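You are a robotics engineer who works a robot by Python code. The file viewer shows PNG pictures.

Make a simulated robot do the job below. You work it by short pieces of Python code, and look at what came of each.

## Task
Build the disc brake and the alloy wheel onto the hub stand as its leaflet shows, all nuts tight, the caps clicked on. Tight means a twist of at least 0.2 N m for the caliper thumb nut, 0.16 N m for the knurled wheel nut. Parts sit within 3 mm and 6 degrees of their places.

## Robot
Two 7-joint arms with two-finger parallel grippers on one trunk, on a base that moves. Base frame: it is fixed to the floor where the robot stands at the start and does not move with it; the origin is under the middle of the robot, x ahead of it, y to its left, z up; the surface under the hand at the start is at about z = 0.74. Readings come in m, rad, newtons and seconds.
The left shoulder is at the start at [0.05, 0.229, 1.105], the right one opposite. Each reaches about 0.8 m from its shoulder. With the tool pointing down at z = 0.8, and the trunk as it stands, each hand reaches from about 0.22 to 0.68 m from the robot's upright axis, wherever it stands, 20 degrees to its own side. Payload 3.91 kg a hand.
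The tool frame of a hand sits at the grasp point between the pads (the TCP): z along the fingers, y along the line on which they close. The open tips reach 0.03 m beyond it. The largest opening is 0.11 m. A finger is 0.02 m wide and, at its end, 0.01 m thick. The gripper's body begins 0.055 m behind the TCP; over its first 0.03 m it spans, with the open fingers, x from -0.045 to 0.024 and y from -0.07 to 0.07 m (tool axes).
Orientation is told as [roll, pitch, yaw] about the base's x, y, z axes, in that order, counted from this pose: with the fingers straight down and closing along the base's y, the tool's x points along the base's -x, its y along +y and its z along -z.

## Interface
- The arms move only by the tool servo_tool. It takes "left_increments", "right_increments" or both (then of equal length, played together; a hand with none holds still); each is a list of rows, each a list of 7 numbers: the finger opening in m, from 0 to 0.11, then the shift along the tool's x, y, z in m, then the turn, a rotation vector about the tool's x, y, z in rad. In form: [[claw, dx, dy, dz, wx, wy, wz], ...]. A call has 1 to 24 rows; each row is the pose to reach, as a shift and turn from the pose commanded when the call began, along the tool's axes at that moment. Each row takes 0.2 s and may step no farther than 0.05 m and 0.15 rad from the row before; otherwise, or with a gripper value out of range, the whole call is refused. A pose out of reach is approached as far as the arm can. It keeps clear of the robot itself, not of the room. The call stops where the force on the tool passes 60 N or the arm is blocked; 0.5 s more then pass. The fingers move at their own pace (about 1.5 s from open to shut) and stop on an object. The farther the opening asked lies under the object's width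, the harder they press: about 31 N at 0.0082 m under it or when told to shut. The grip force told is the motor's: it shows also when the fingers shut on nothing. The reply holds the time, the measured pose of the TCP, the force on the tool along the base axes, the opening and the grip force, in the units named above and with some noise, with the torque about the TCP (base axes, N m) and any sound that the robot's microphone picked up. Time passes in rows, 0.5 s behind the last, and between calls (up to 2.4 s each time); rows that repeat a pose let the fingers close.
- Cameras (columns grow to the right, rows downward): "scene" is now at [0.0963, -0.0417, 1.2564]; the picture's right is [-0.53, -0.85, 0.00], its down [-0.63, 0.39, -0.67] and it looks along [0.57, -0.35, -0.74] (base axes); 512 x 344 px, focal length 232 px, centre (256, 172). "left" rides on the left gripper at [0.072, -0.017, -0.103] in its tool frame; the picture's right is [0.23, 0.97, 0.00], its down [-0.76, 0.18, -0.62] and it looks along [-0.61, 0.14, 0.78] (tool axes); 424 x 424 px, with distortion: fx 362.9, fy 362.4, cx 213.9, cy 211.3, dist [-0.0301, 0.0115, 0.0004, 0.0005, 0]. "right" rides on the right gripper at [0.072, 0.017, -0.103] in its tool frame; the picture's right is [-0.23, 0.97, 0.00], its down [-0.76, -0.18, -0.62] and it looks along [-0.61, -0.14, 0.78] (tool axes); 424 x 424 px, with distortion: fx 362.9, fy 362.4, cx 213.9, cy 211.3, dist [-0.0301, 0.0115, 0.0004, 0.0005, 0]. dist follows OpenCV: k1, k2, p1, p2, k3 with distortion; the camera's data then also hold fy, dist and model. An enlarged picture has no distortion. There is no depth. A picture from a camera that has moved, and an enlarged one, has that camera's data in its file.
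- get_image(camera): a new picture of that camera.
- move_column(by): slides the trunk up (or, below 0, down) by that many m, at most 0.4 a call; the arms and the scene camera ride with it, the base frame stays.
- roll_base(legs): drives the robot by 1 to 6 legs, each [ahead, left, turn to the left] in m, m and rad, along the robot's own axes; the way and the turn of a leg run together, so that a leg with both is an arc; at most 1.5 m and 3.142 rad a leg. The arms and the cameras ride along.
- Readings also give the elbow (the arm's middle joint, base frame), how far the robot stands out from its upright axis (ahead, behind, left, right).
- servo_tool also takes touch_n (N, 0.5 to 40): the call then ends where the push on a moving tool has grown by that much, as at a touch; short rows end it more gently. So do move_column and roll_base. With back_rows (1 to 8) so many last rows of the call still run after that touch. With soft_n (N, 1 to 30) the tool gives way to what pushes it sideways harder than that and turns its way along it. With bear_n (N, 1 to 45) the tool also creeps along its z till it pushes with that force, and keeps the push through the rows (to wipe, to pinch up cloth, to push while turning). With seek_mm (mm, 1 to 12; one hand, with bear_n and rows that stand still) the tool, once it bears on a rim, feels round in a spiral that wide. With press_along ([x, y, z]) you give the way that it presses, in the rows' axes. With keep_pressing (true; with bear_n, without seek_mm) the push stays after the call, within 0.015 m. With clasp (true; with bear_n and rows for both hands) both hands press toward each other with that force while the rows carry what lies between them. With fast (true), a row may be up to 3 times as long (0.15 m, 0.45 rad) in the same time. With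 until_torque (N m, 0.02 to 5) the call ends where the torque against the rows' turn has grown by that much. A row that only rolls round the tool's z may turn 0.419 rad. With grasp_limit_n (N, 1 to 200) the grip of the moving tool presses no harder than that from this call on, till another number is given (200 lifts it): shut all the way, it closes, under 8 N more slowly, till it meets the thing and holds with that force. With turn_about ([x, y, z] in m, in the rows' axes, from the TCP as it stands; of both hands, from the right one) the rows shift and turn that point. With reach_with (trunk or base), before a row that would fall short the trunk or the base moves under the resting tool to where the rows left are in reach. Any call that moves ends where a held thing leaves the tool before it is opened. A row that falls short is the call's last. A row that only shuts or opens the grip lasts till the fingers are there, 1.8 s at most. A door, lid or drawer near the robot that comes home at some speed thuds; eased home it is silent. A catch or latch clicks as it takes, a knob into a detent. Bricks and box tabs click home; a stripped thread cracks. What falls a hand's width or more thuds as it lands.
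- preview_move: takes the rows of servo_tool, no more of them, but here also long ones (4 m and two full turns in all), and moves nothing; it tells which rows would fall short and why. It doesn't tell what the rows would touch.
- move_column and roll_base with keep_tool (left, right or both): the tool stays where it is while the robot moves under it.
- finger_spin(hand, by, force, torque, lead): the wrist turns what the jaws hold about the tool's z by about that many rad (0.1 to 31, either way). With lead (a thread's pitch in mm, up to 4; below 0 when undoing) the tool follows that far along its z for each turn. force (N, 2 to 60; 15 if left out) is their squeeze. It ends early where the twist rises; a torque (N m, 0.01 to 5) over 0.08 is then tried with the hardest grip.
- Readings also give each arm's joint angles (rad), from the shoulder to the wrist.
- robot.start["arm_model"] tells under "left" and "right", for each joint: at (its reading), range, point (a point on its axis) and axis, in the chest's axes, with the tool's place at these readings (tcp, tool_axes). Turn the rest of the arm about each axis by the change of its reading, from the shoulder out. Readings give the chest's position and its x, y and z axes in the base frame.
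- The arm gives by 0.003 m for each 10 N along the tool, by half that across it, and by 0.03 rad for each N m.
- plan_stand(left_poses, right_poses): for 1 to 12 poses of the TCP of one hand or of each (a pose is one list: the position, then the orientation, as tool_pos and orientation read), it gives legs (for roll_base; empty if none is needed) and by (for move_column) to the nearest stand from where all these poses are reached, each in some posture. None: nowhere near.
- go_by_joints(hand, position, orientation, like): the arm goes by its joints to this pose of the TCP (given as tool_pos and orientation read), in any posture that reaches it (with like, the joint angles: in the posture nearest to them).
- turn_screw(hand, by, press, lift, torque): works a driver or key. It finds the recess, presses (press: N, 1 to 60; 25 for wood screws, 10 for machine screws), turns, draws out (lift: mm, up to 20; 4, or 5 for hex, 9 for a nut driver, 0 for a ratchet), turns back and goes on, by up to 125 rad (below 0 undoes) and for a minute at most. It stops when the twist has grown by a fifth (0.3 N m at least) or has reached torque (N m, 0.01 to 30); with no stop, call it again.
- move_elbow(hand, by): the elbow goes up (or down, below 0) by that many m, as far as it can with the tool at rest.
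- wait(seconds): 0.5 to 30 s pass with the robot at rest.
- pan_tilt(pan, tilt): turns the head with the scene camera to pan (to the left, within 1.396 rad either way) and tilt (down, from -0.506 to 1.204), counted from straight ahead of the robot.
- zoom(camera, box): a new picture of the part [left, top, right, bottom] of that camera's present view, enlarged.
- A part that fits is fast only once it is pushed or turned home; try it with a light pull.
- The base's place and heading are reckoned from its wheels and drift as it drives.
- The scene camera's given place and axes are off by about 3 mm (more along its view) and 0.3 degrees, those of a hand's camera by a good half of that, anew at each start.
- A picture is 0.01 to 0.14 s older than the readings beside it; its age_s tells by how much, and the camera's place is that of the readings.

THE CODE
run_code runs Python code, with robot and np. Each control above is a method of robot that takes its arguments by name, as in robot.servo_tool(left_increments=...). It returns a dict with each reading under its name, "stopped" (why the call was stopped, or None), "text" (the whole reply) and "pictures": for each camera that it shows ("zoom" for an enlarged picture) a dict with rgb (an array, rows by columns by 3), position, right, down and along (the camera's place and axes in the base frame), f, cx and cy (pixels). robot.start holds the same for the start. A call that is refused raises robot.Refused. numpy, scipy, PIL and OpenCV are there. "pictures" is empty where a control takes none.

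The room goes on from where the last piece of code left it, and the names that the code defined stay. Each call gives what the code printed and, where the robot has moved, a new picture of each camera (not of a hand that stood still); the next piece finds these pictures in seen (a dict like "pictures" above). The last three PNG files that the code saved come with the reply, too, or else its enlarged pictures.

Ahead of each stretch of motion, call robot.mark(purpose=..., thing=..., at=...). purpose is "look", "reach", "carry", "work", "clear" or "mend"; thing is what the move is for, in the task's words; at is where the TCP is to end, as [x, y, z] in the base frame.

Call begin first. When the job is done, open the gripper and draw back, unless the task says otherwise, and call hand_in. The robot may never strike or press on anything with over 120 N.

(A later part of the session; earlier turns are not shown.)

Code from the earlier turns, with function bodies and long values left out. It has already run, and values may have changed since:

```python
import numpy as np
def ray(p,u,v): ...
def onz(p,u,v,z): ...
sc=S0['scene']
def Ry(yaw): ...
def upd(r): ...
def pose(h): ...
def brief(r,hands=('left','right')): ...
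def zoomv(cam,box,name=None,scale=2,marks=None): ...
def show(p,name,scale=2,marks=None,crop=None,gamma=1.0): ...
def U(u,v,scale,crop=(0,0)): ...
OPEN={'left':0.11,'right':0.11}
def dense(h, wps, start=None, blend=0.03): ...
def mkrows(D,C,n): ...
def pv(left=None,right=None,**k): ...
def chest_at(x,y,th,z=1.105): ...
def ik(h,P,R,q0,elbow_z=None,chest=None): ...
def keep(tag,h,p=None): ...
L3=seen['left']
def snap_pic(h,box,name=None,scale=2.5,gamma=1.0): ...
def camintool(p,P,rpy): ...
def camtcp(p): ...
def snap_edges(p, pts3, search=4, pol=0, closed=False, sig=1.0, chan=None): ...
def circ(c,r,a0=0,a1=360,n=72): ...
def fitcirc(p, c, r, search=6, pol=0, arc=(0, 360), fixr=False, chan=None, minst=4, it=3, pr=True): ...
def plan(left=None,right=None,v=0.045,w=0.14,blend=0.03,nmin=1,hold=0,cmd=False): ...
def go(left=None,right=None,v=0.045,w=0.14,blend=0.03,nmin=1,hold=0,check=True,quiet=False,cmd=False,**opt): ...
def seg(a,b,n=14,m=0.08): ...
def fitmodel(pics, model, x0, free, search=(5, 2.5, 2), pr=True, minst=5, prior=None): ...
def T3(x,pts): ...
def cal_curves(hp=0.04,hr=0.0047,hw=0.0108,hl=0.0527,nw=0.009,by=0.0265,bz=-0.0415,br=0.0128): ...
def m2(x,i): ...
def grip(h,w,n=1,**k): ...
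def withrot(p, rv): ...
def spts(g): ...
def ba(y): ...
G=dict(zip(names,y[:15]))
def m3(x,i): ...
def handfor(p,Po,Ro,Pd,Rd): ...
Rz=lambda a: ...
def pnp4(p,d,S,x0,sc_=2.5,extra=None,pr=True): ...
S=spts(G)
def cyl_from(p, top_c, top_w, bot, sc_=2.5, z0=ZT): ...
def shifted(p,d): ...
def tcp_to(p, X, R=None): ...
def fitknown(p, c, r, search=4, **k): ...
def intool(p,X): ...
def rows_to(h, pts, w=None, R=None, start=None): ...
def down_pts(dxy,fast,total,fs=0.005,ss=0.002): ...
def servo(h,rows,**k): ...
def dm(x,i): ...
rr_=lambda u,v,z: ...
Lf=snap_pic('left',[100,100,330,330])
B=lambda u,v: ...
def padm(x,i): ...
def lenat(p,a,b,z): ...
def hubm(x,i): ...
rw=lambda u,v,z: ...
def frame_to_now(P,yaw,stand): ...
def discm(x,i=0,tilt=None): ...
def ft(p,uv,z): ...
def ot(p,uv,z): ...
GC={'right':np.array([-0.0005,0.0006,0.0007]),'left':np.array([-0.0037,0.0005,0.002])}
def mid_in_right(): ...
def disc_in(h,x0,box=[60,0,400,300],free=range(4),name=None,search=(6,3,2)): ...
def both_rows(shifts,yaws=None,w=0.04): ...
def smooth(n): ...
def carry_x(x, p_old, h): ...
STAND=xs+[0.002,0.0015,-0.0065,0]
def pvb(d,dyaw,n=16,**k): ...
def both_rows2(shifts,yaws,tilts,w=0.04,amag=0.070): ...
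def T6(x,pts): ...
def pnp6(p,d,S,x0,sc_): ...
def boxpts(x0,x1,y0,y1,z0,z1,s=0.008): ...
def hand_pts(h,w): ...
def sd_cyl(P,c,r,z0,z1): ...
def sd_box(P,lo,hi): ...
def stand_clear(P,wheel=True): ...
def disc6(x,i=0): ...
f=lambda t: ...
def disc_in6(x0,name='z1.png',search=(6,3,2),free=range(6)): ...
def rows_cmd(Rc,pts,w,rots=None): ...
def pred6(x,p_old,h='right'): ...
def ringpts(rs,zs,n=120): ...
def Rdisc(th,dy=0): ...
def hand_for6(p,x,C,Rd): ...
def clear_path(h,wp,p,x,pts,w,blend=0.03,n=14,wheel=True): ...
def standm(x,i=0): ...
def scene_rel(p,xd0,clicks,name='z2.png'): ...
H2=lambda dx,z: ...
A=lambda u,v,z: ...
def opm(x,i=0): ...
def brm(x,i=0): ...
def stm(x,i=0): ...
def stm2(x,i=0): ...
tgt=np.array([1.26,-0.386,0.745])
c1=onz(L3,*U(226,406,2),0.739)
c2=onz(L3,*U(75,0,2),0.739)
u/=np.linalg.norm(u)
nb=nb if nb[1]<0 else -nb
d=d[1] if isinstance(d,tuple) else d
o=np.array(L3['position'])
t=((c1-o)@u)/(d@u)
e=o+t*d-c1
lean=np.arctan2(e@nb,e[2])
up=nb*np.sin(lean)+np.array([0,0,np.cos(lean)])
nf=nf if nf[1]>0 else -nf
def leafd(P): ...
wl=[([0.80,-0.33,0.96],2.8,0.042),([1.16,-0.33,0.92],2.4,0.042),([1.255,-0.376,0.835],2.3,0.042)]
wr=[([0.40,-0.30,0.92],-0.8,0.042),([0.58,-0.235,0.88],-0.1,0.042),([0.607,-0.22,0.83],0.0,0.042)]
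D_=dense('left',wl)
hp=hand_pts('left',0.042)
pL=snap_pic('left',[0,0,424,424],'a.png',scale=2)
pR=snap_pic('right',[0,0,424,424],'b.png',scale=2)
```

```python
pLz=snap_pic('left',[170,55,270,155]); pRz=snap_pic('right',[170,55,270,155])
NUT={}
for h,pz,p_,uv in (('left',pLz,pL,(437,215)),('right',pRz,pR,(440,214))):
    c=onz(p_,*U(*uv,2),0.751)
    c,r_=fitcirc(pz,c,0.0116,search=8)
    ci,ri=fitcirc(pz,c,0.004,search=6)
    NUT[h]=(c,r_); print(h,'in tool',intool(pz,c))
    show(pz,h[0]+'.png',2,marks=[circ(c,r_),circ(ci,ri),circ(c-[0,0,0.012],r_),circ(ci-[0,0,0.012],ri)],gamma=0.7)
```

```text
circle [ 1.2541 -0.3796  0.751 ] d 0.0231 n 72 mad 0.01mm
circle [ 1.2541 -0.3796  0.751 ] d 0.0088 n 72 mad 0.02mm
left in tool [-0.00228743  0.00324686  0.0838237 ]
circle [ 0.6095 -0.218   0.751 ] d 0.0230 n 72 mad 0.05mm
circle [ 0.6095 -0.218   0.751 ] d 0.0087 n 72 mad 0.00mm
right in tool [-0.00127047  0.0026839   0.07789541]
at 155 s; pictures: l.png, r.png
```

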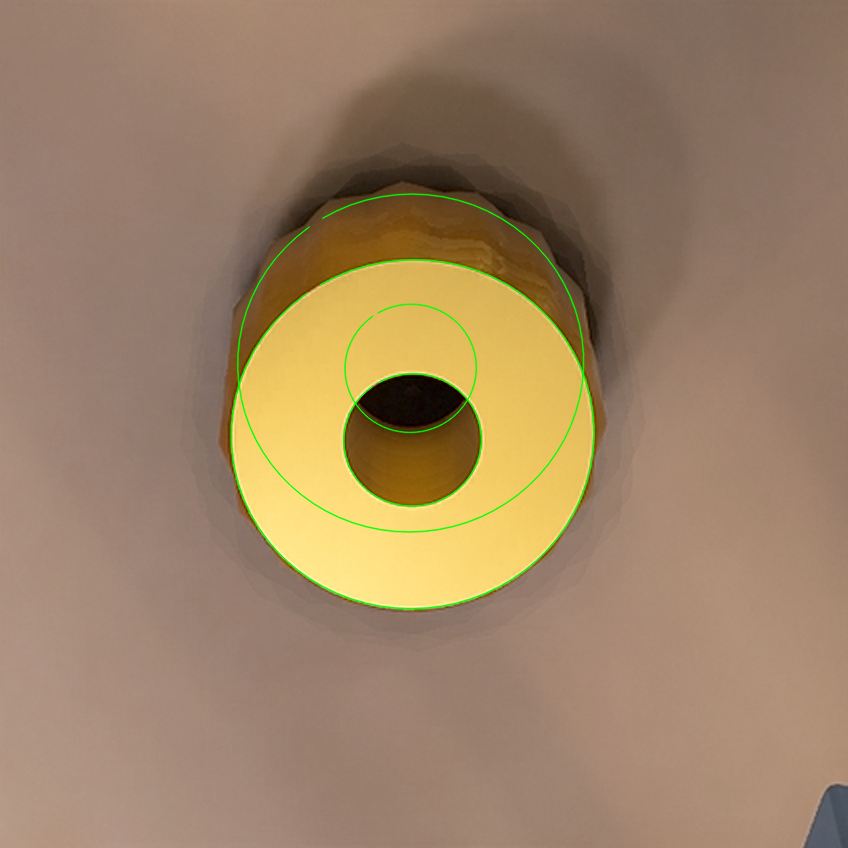

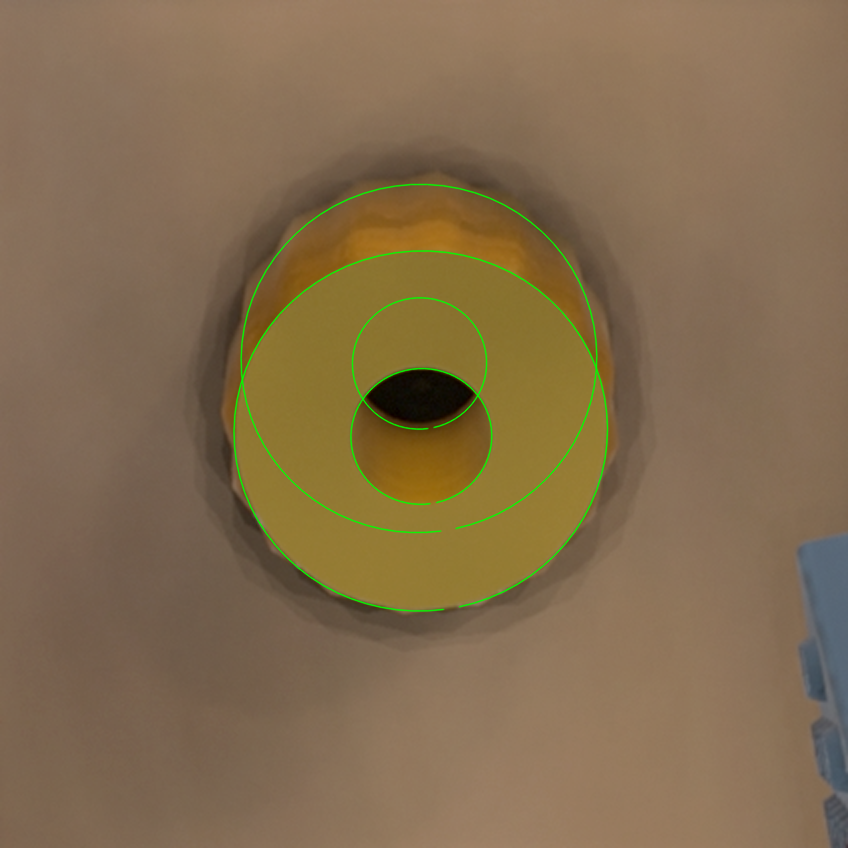

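```python
TL=tcp_to(pLz,np.r_[NUT['left'][0][:2],0.7715]); TR=tcp_to(pRz,np.r_[NUT['right'][0][:2],0.7715]); print(TL,TR)
robot.mark(purpose="reach",thing="caliper thumb nuts",at=[float(a) for a in TR])
r=go(left=[(TL+[0,0,0.03],None,0.038),(TL,None,0.038)],right=[(TR+[0,0,0.03],None,0.038),(TR,None,0.038)],v=0.014,blend=0.015,hold=1)
pL2=snap_pic('left',[130,110,300,280]); pR2=snap_pic('right',[130,110,300,280])
for h,pz in (('left',pL2),('right',pR2)):
    c=NUT[h][0]
    x=fitmodel([pz],lambda x,i:[(circ(x[:3],0.01155),True,0),(circ(x[:3],0.0044),True,0)],c,[0,1,2],search=(12,5,2))
    print(h,'nut top from GC',intool(pz,x)-GC[h]); show(pz,h[0]+'.png',2,marks=[circ(x,0.01155),circ(x,0.0044)],gamma=0.7)
```

```text
[ 1.25542656 -0.3815992   0.77177243] [ 0.60843085 -0.21769116  0.77280058]
t 156.9 stopped: None
  left p [ 1.2559 -0.3786  0.7707] o [ 1.000e-03 -1.000e-03  2.297e+00] F [0.0, 0.3, -0.3] T [0.0, 0.01, 0.01] w 0.0374 gf 0.2 q [ 1.31  1.36 -1.99  0.71 -1.06  1.1   0.09]
  right p [ 0.6066 -0.2198  0.7723] o [-0.001  0.003  0.004] F [0.5, 0.1, -0.1] T [-0.02, 0.0, 0.03] w 0.0386 gf 0.1 q [ 1.31 -0.03 -1.91  1.93 -1.94  1.37 -2.79]
  > left joints allow a turn about the tool's z of: [2.967, -2.967]
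  > right joints allow a turn about the tool's z of: [6.283, -0.175]
fit n 138 mad px 0.06 [ 1.2552 -0.3798  0.7505]
left nut top from GC [0.00242495 0.00059723 0.02013878]
fit n 139 mad px 0.23 [ 0.6089 -0.2177  0.749 ]
right nut top from GC [-8.72066112e-04  2.17090225e-05  2.07658273e-02]
at 157 s; pictures: scene, right, left, l.png, r.png
```

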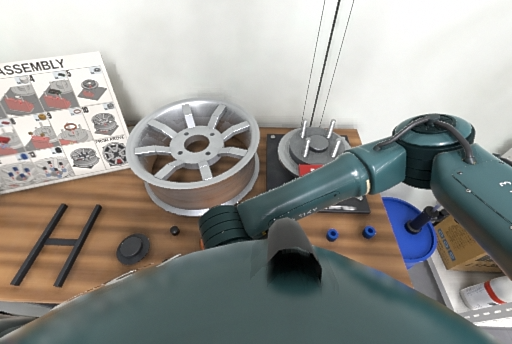

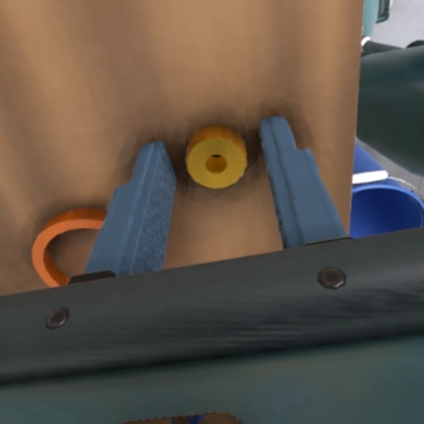

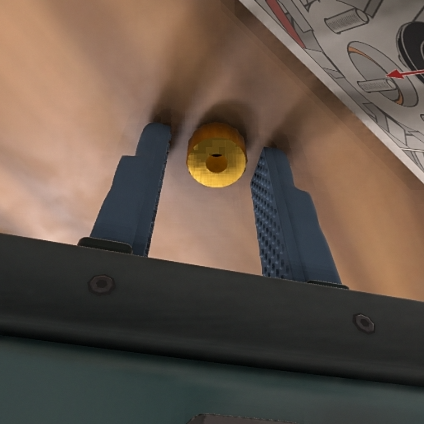

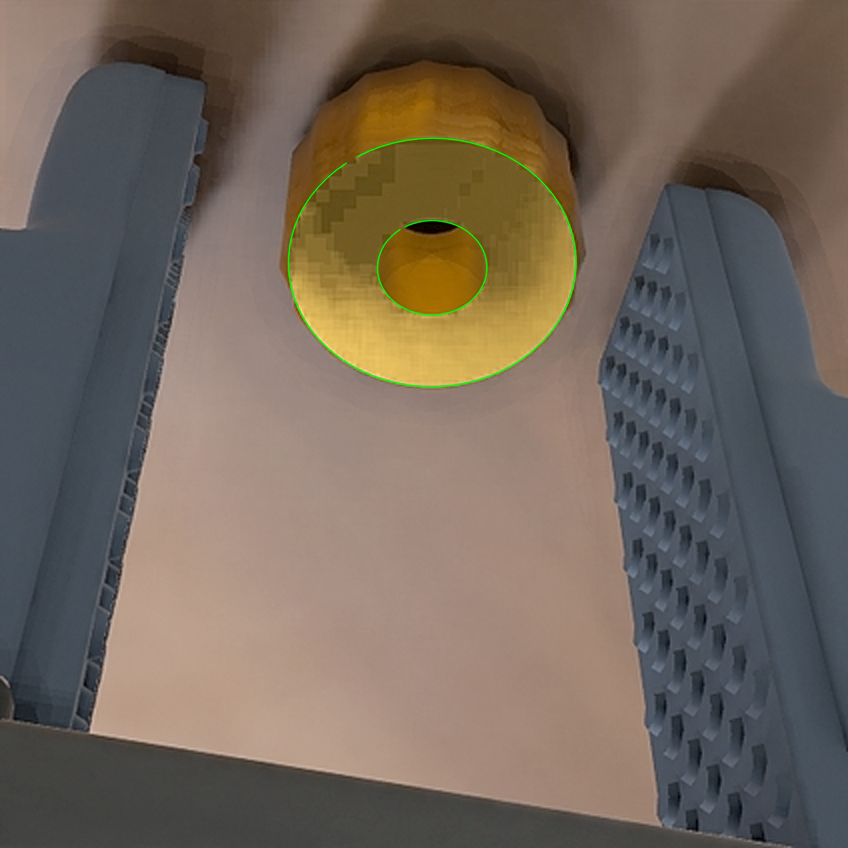

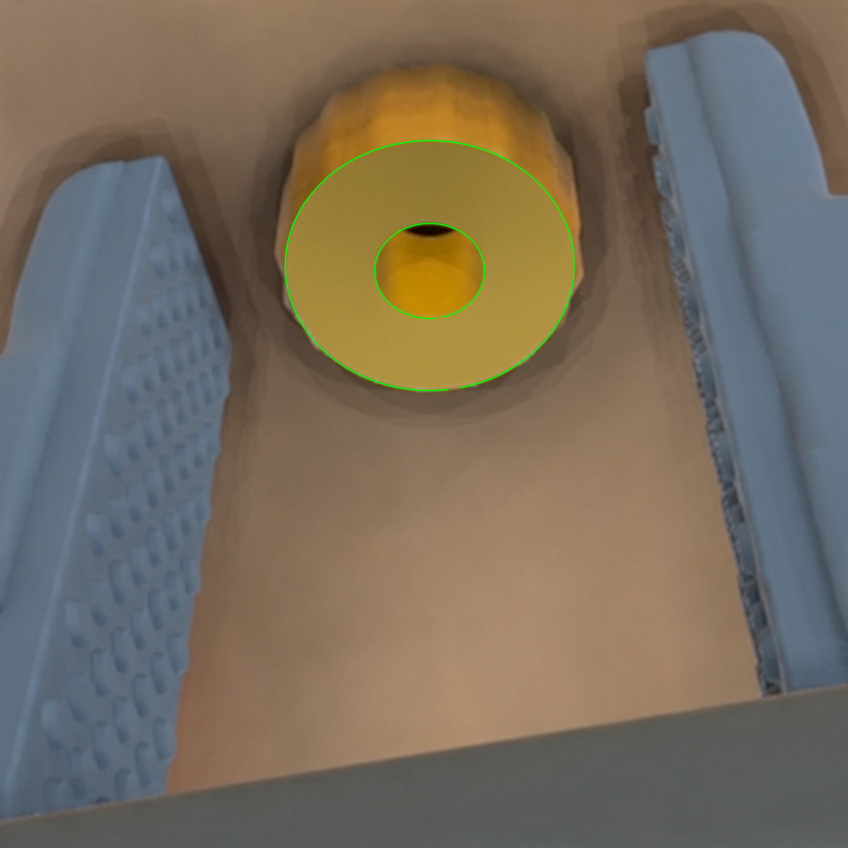

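```python
robot.mark(purpose="reach",thing="caliper thumb nuts",at=[float(a) for a in TR])
rl=[[0.038,0.0021,0.0005,0.001,0,0,0]]+[[0.015,0.0021,0.0005,0.001,0,0,0]]*4
rr=[[0.038,-0.0007,0,0.0012,0,0,0]]+[[0.015,-0.0007,0,0.0012,0,0,0]]*4
r=upd(robot.servo_tool(left_increments=rl,right_increments=rr)); OPEN['left']=OPEN['right']=0.015; brief(r)
def nutfit(h,r0=0.01152,ri=0.0044,z=0.02,box=(130,110,300,280),name=None,search=(14,5,2)):
    pz=snap_pic(h,box); c=camtcp(pz)+pz['R']@(GC[h]+[0,0,z])
    x=fitmodel([pz],lambda x,i:[(circ(x[:3],r0),True,0),(circ(x[:3],ri),True,0)],c,[0,1,2],search=search)
    o=intool(pz,x); print(h,'nut top from GC',(o-GC[h]).round(4)); show(pz,name or h[0]+'.png',2,marks=[circ(x,r0),circ(x,ri)],gamma=0.7); return o
NT={h:nutfit(h) for h in('left','right')}
```

```text
t 158.4 stopped: None
  left p [ 1.2568 -0.3811  0.7714] o [-1.000e-03 -1.000e-03  2.301e+00] F [0.0, -1.1, -0.9] T [0.03, 0.05, 0.0] w 0.0239 gf 29.0 q [ 1.3   1.34 -1.99  0.68 -1.04  1.11  0.07]
  right p [ 0.6073 -0.218   0.7718] o [-0.001  0.003  0.004] F [-0.8, -0.3, 0.2] T [0.01, 0.06, -0.01] w 0.0235 gf 25.0 q [ 1.31 -0.03 -1.91  1.93 -1.95  1.37 -2.79]
  > left joints allow a turn about the tool's z of: [2.967, -2.967]
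  > right joints allow a turn about the tool's z of: [6.283, -0.175]
fit n 139 mad px 0.21 [ 1.256  -0.3795  0.7505]
left nut top from GC [ 0.0002 -0.0003  0.0193]
fit n 137 mad px 0.26 [ 0.6087 -0.2169  0.7485]
right nut top from GC [-0.0011 -0.0004  0.0198]
at 158 s; pictures: scene, right, left, l.png, r.png
```

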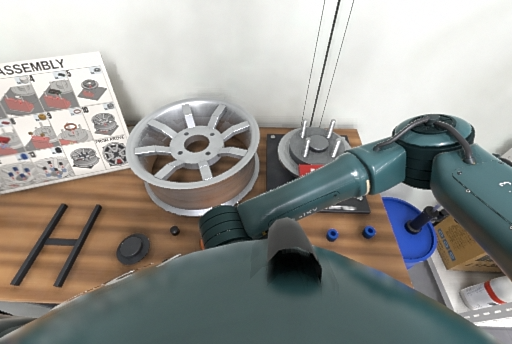

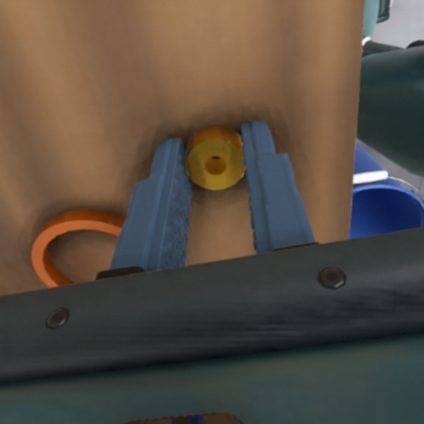

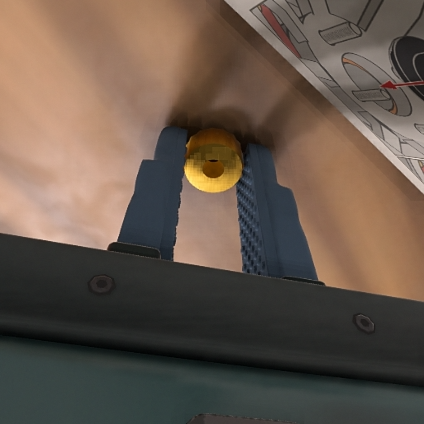

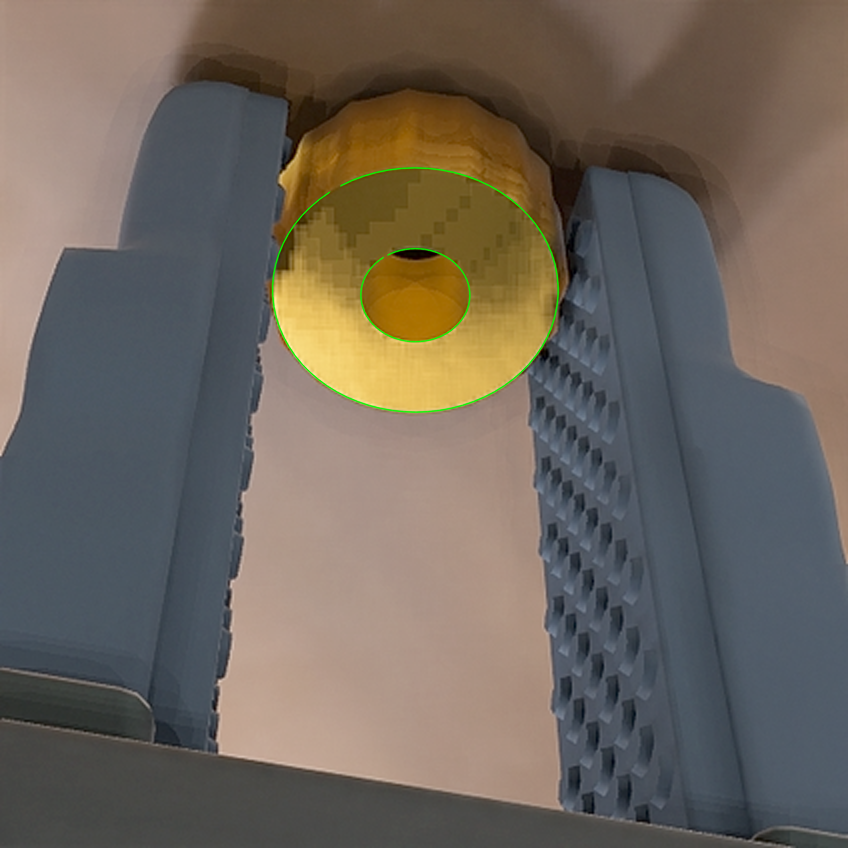

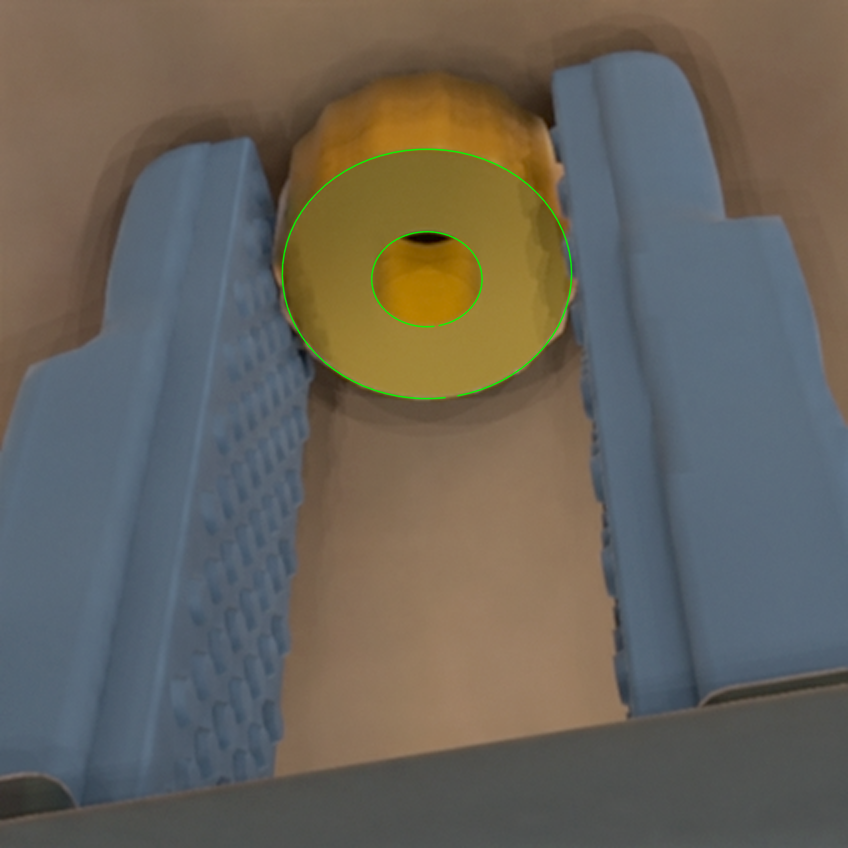

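```python
PL,_=pose('left'); PR,_=pose('right')
wl=[(PL+[-0.003,0.006,0.07],2.3,None),([1.14,-0.33,0.91],2.25,None),([0.74,-0.34,0.94],1.9,None)]
wr=[(PR+[0,-0.003,0.06],0.0,None),([0.52,-0.29,0.90],-0.5,None),([0.368,-0.399,0.913],-1.1,None)]
robot.mark(purpose="carry",thing="caliper thumb nut",at=[0.368,-0.399,0.883])
r=go(left=wl,right=wr,hold=1)
pR=snap_pic('right',[60,0,360,300],'b.png',scale=2.5)
NT['right']=nutfit('right')
zs=zoomv('scene',[280,130,380,230],'c.png',2)
```

```text
t 162.1 stopped: None
  left p [ 0.7385 -0.3395  0.9382] o [ 1.000e-03 -3.000e-03  1.905e+00] F [0.5, -0.4, -0.4] T [0.0, 0.0, 0.02] w 0.0239 gf 29.2 q [ 1.74  1.05 -1.71  2.3  -1.5   1.52  1.69]
  right p [ 0.3666 -0.3991  0.9111] o [ 1.000e-03 -3.000e-03 -1.105e+00] F [0.0, 0.4, -0.4] T [0.0, -0.01, 0.02] w 0.0235 gf 25.3 q [ 1.54  0.71 -1.59  1.86 -1.6   1.54 -2.58]
  > left joints allow a turn about the tool's z of: [4.712, -1.222]
  > right joints allow a turn about the tool's z of: [5.585, -0.349]
fit n 134 mad px 0.26 [ 0.3689 -0.3996  0.8888]
right nut top from GC [-0.001  -0.0001  0.0197]
at 162 s; pictures: scene, right, left, b.png, r.png, c.png
```

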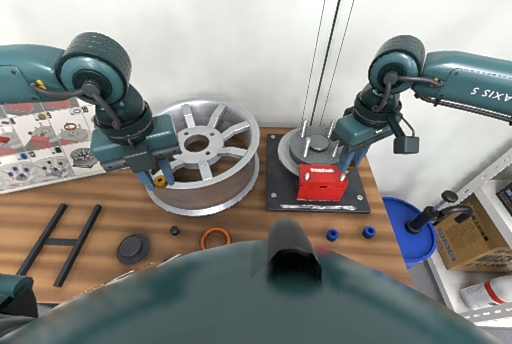

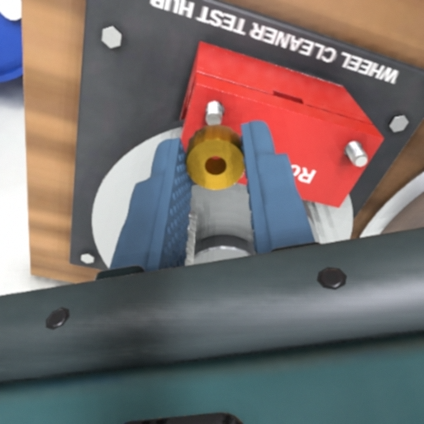

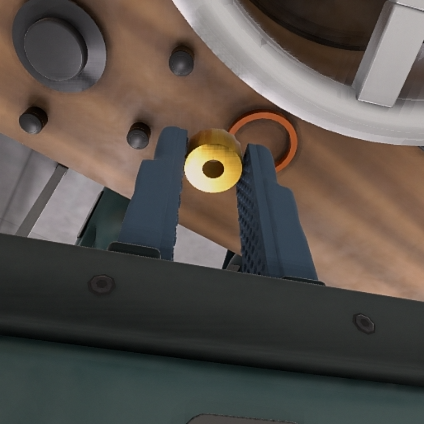

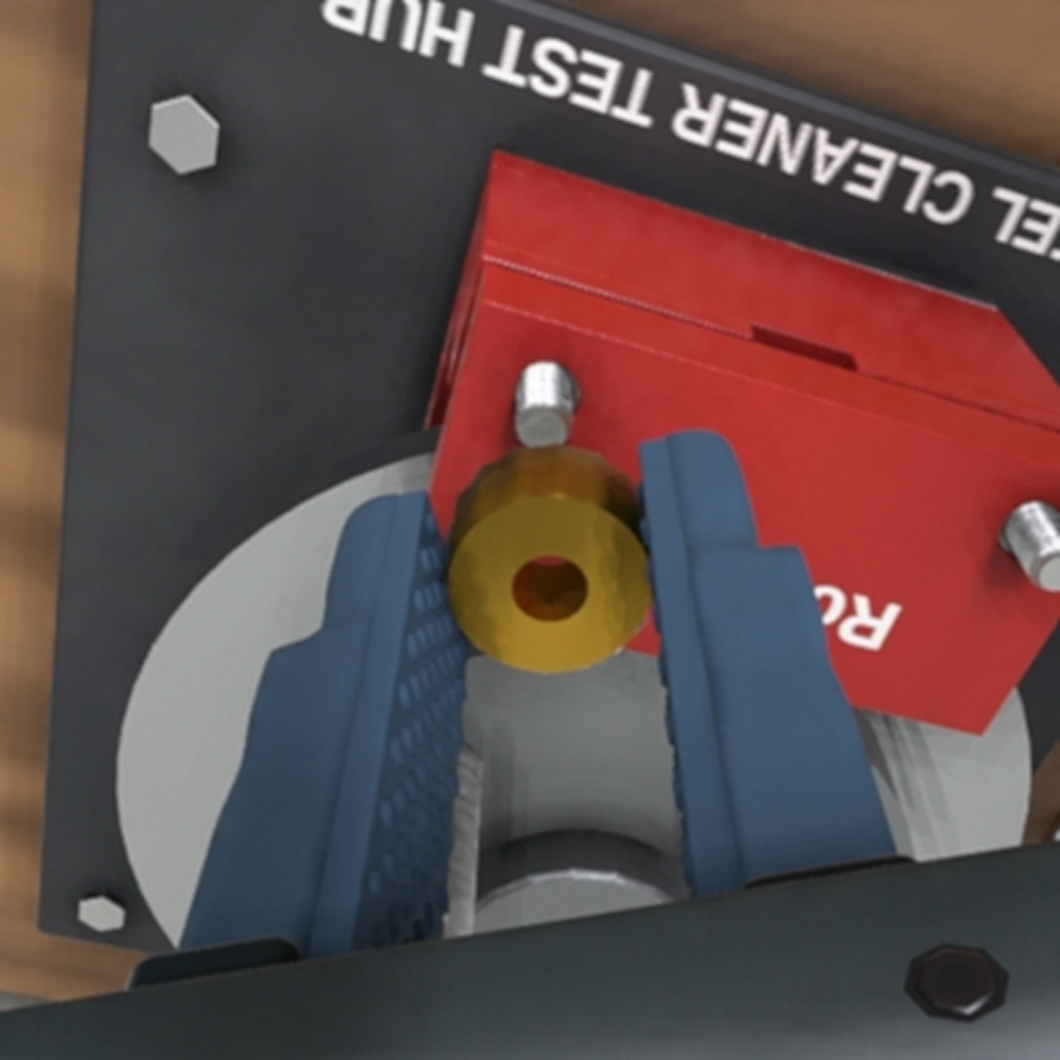

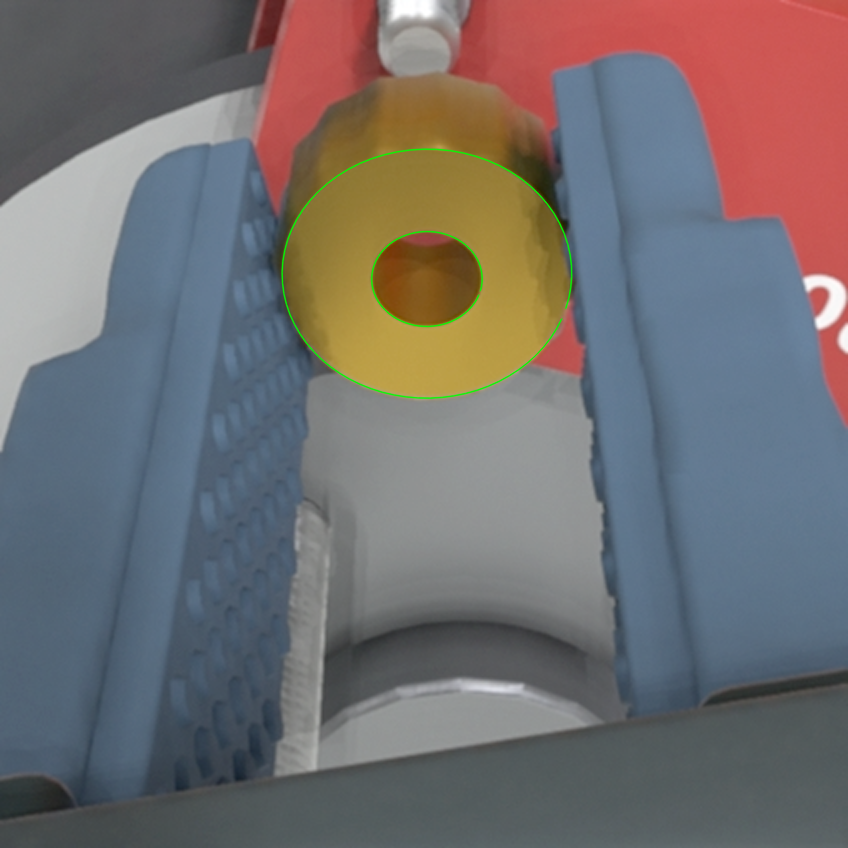

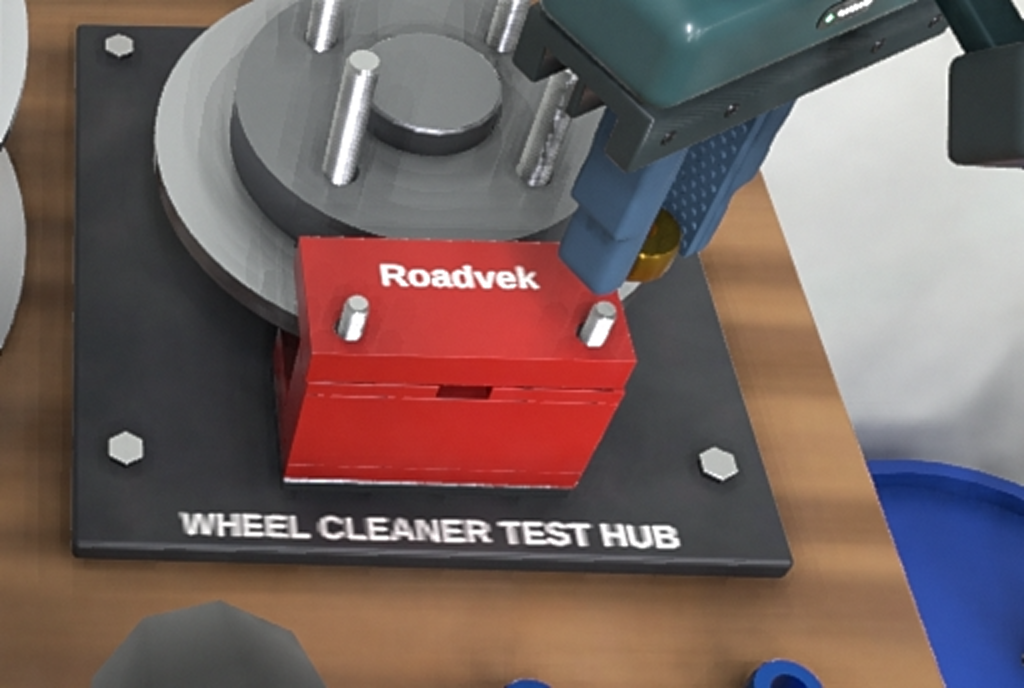

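```python
xs=pnp4(pR,{'pin-':(544,427),'pin+':(1052,571),'b-f':(184,134),'b-b':(101,913)},S,STAND)
pin=onz(pR,*U(544,427,2.5),xs[2]+G['Hp']); print(pin,T3(xs,np.array([S['pin-']]))[0])
nut=camtcp(pR)+pR['R']@(NT['right']+[0,0,0.013]); print('nut bottom',nut,'delta',pin-nut)
```

```text
[ 0.4081 -0.4016  0.756  -0.0507] rms 0.38
[ 0.36821302 -0.39934389  0.84663774] [ 0.36815989 -0.39955965  0.84663774]
nut bottom [ 0.36895194 -0.39961344  0.87579802] delta [-0.00073892  0.00026955 -0.02916028]
at 162 s; pictures: none, as the robot has not moved
```

```python
P0,R0=pose('right')
zz=[0.005,0.010,0.015,0.020,0.024,0.026,0.0275,0.029,0.0305,0.032,0.0335,0.035,0.0365,0.038]
r=servo('right',rows_to('right',[[-0.0007,0.0003,-z] for z in zz]),touch_n=3)
print(np.array(r['right_tool_pos'])-P0)
o=nutfit('right')
zs=zoomv('scene',[310,150,370,200],'c.png',2)
```

```text
t 165.3 stopped: None
  right p [ 0.3674 -0.3982  0.8738] o [-1.000e-03 -3.000e-03 -1.103e+00] F [-1.7, -1.2, -0.6] T [-0.03, 0.01, 0.0] w 0.0235 gf 24.7 q [ 1.48  0.71 -1.62  1.85 -1.67  1.48 -2.58]
  > right joints allow a turn about the tool's z of: [5.585, -0.349]
[ 0.0008  0.0009 -0.0373]
fit n 138 mad px 0.31 [ 0.3687 -0.3983  0.8521]
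right nut top from GC [-0.0007 -0.      0.0195]
at 165 s; pictures: scene, right, r.png, c.png
```

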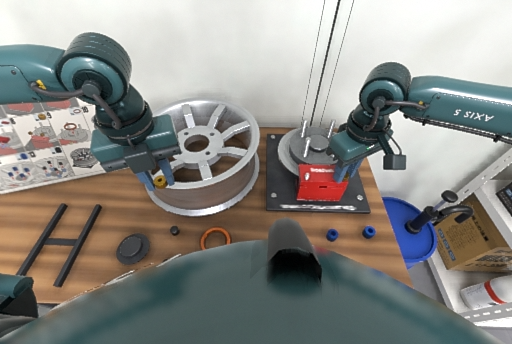

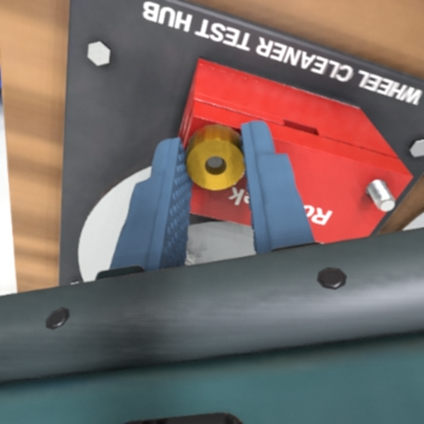

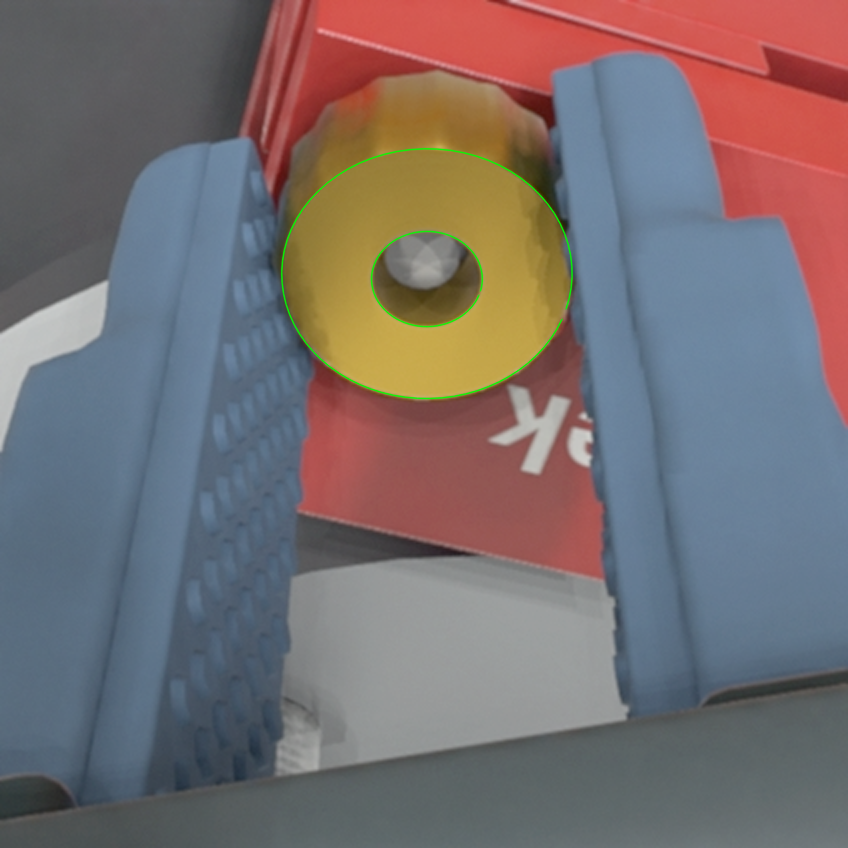

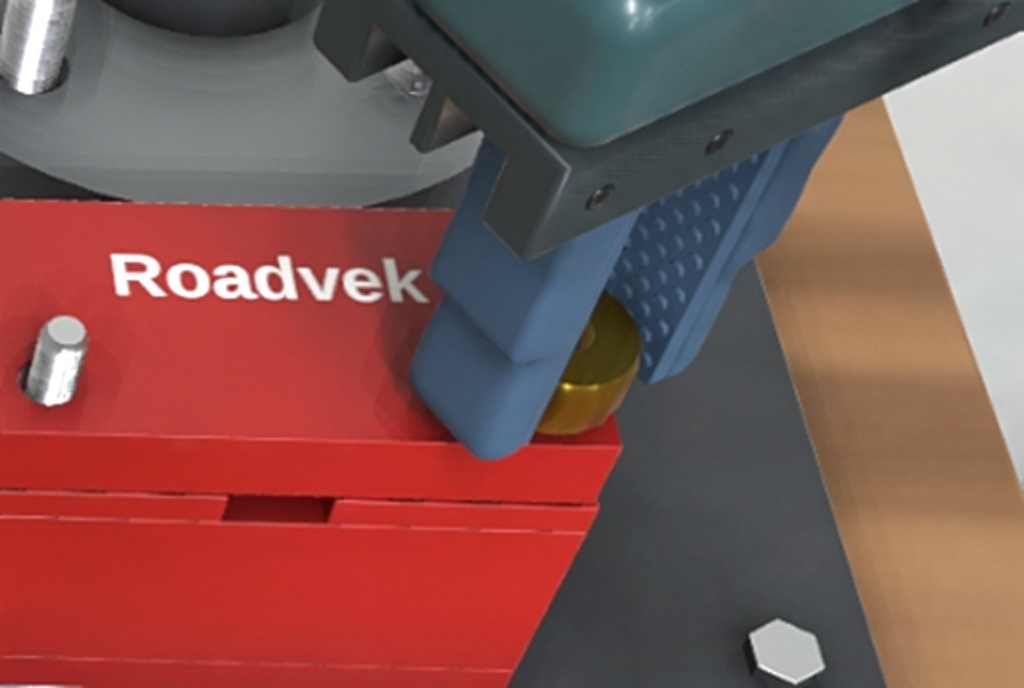

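```python
P1,R1=pose('right')
zz=[0.001,0.002,0.003,0.004,0.005,0.006,0.007,0.008,0.009,0.010]
r=servo('right',rows_to('right',[[-0.0006,-0.0005,-z] for z in zz]),touch_n=3)
print(np.array(r['right_tool_pos'])-P1)
o=nutfit('right')
zs=zoomv('scene',[310,150,370,200],'c.png',2)
```

```text
t 166.3 stopped: stopped in row 3 (right hand): the force on the tool changed by as much as was asked; the commanded pose now lies on the row's line, as far along as the tool got
  right p [ 0.3659 -0.3985  0.8726] o [ 0.002 -0.004 -1.103] F [2.2, -0.5, -0.5] T [0.01, -0.01, 0.0] w 0.0235 gf 24.8 q [ 1.47  0.71 -1.62  1.85 -1.68  1.48 -2.58]
  > right joints allow a turn about the tool's z of: [5.585, -0.349]
  > stopped in row 3 (right hand): the force on the tool changed by as much as was asked; the commanded pose now lies on the row's line, as far along as the tool got
[-0.0015 -0.0003 -0.0012]
fit n 129 mad px 0.33 [ 0.3693 -0.3981  0.8507]
right nut top from GC [-0.001   0.0001  0.0198]
at 166 s; pictures: scene, r.png, c.png
```

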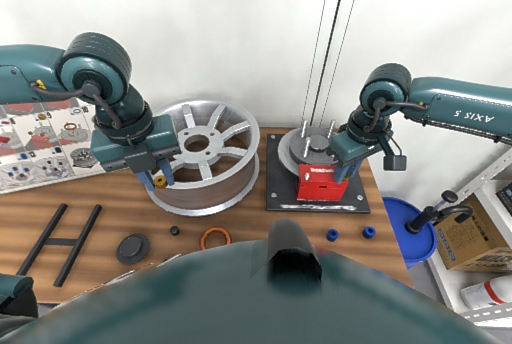

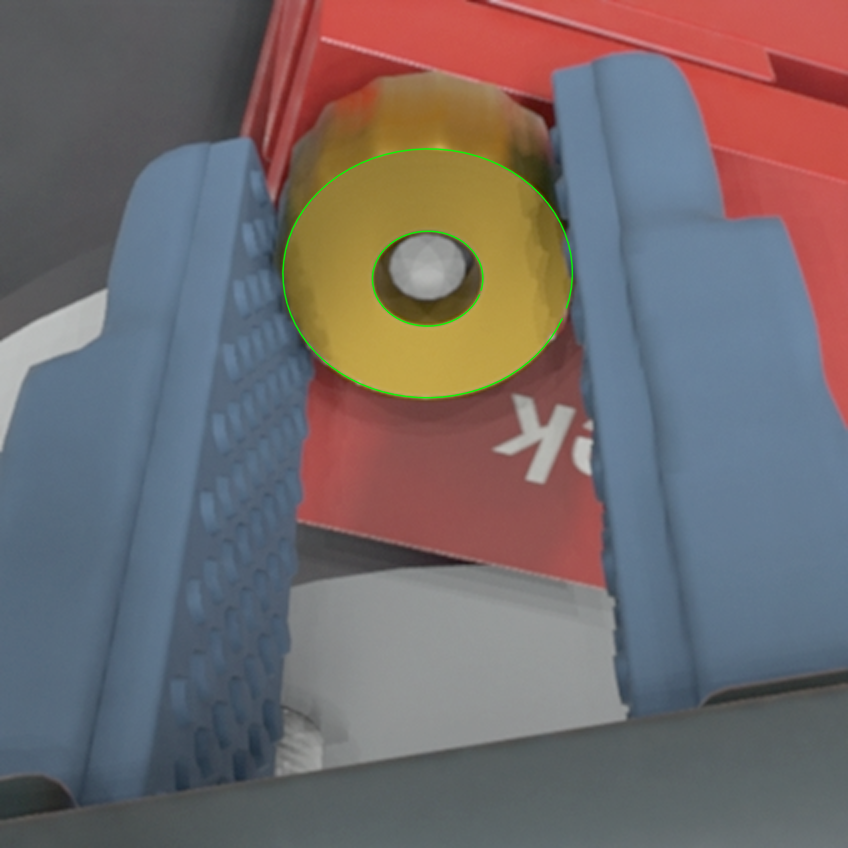

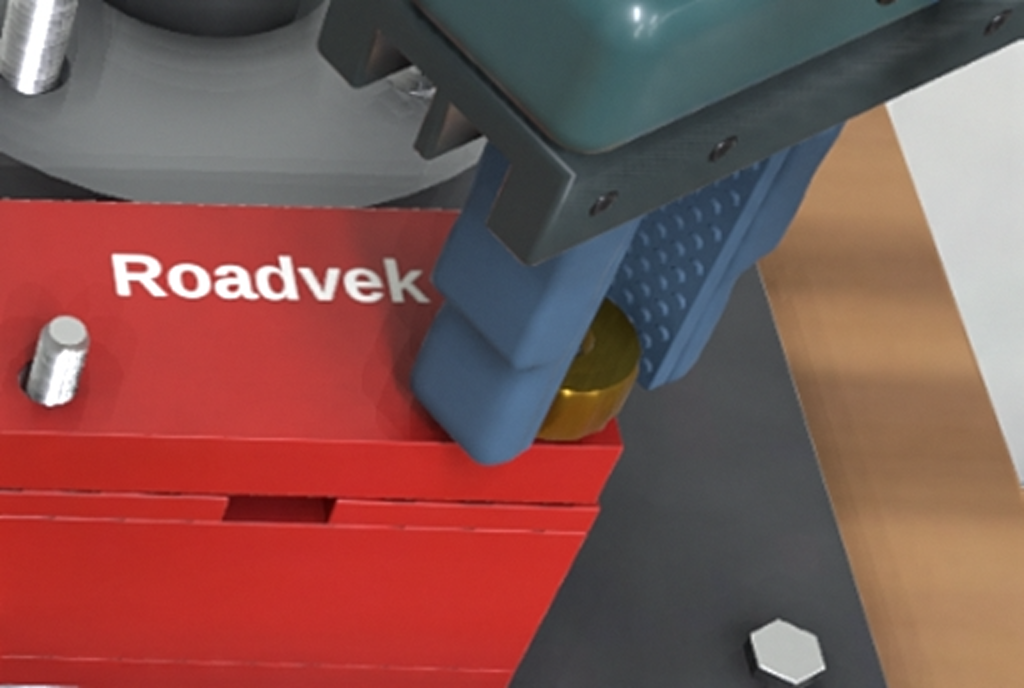

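```python
zz=[0.001,0.002,0.003,0.004,0.005,0.006,0.007,0.008,0.009]
r=servo('right',rows_to('right',[[0.0003,0,-z] for z in zz]),touch_n=5)
print(np.array(r['right_tool_pos'])-P1)
o=nutfit('right')
zs=zoomv('scene',[310,150,370,200],'c.png',2)
```

```text
t 167.5 stopped: stopped in row 3 (right hand): the force on the tool changed by as much as was asked; the commanded pose now lies on the row's line, as far along as the tool got
  right p [ 0.366  -0.3985  0.8726] o [ 0.002 -0.003 -1.103] F [0.1, 2.8, 0.4] T [-0.03, -0.01, -0.01] w 0.0235 gf 24.3 q [ 1.47  0.71 -1.62  1.85 -1.68  1.48 -2.58]
  > right joints allow a turn about the tool's z of: [5.585, -0.349]
  > stopped in row 3 (right hand): the force on the tool changed by as much as was asked; the commanded pose now lies on the row's line, as far along as the tool got
[-0.0014 -0.0003 -0.0012]
fit n 130 mad px 0.29 [ 0.3693 -0.3982  0.8507]
right nut top from GC [-0.001  -0.      0.0199]
at 168 s; pictures: scene, r.png, c.png
```

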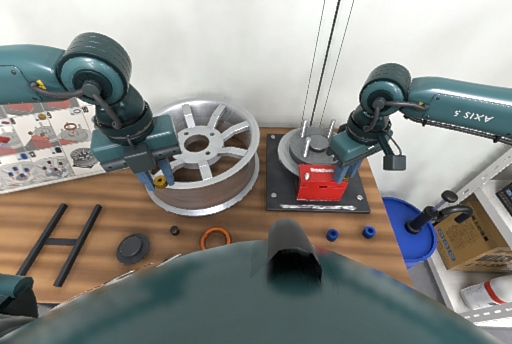

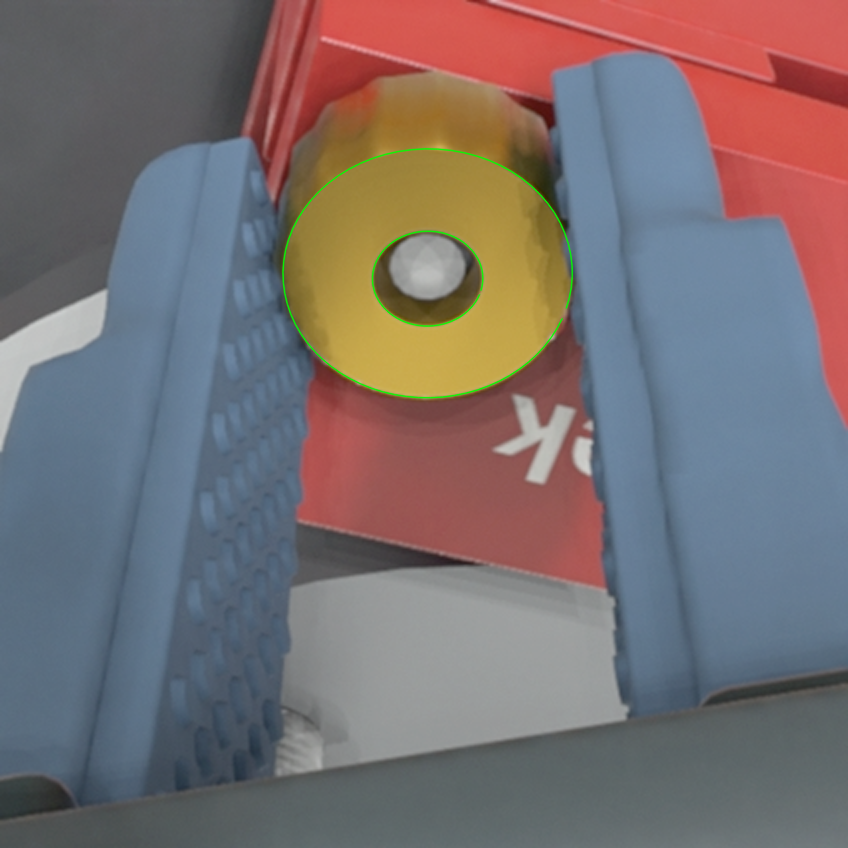

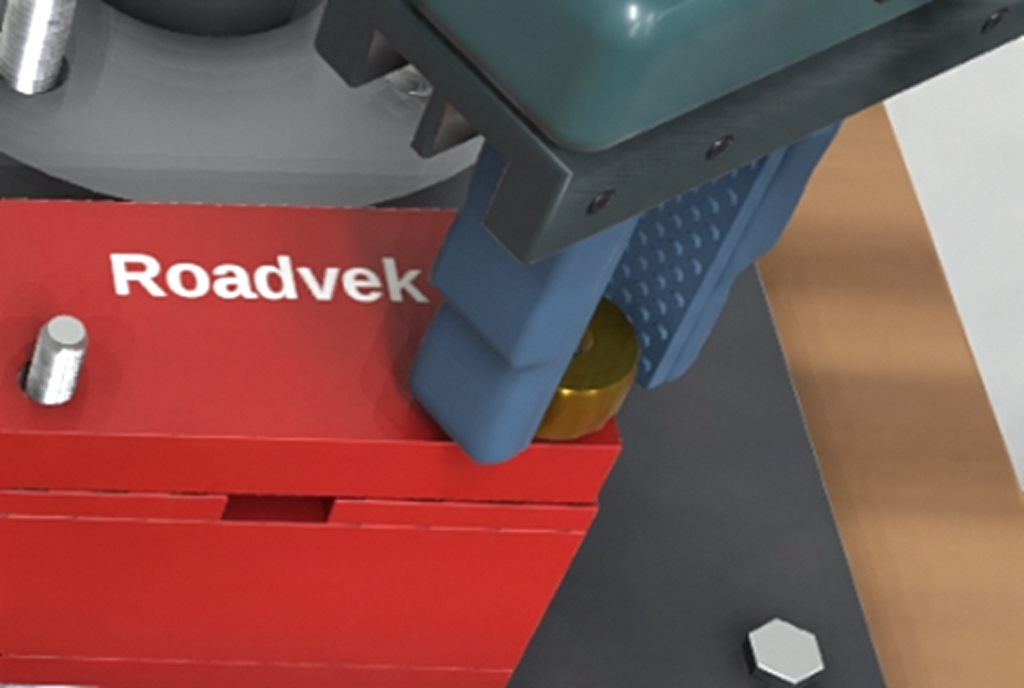

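```python
robot.mark(purpose="work",thing="caliper thumb nut",at=[0.366,-0.3985,0.867])
r=upd(robot.finger_spin(hand='right',by=12.6,force=15,torque=0.28,lead=1.25)); brief(r,['right'])
o=nutfit('right')
zs=zoomv('scene',[310,150,370,200],'c.png',2)
```

```text
t 204.9 stopped: None
  right p [ 0.3662 -0.3981  0.8692] o [-0.003  0.005  2.007] F [0.1, -0.6, 0.2] T [-0.03, 0.02, -0.02] w 0.0375 gf 0.1 q [ 1.22  0.69 -1.31  1.85 -1.83  1.66  0.55]
  > fingers rolled: 12.601
  > strokes: 5
fit n 144 mad px 0.35 [ 0.3678 -0.3975  0.8483]
right nut top from GC [-0.0003  0.0001  0.0189]
at 205 s; pictures: scene, right, r.png, c.png
```

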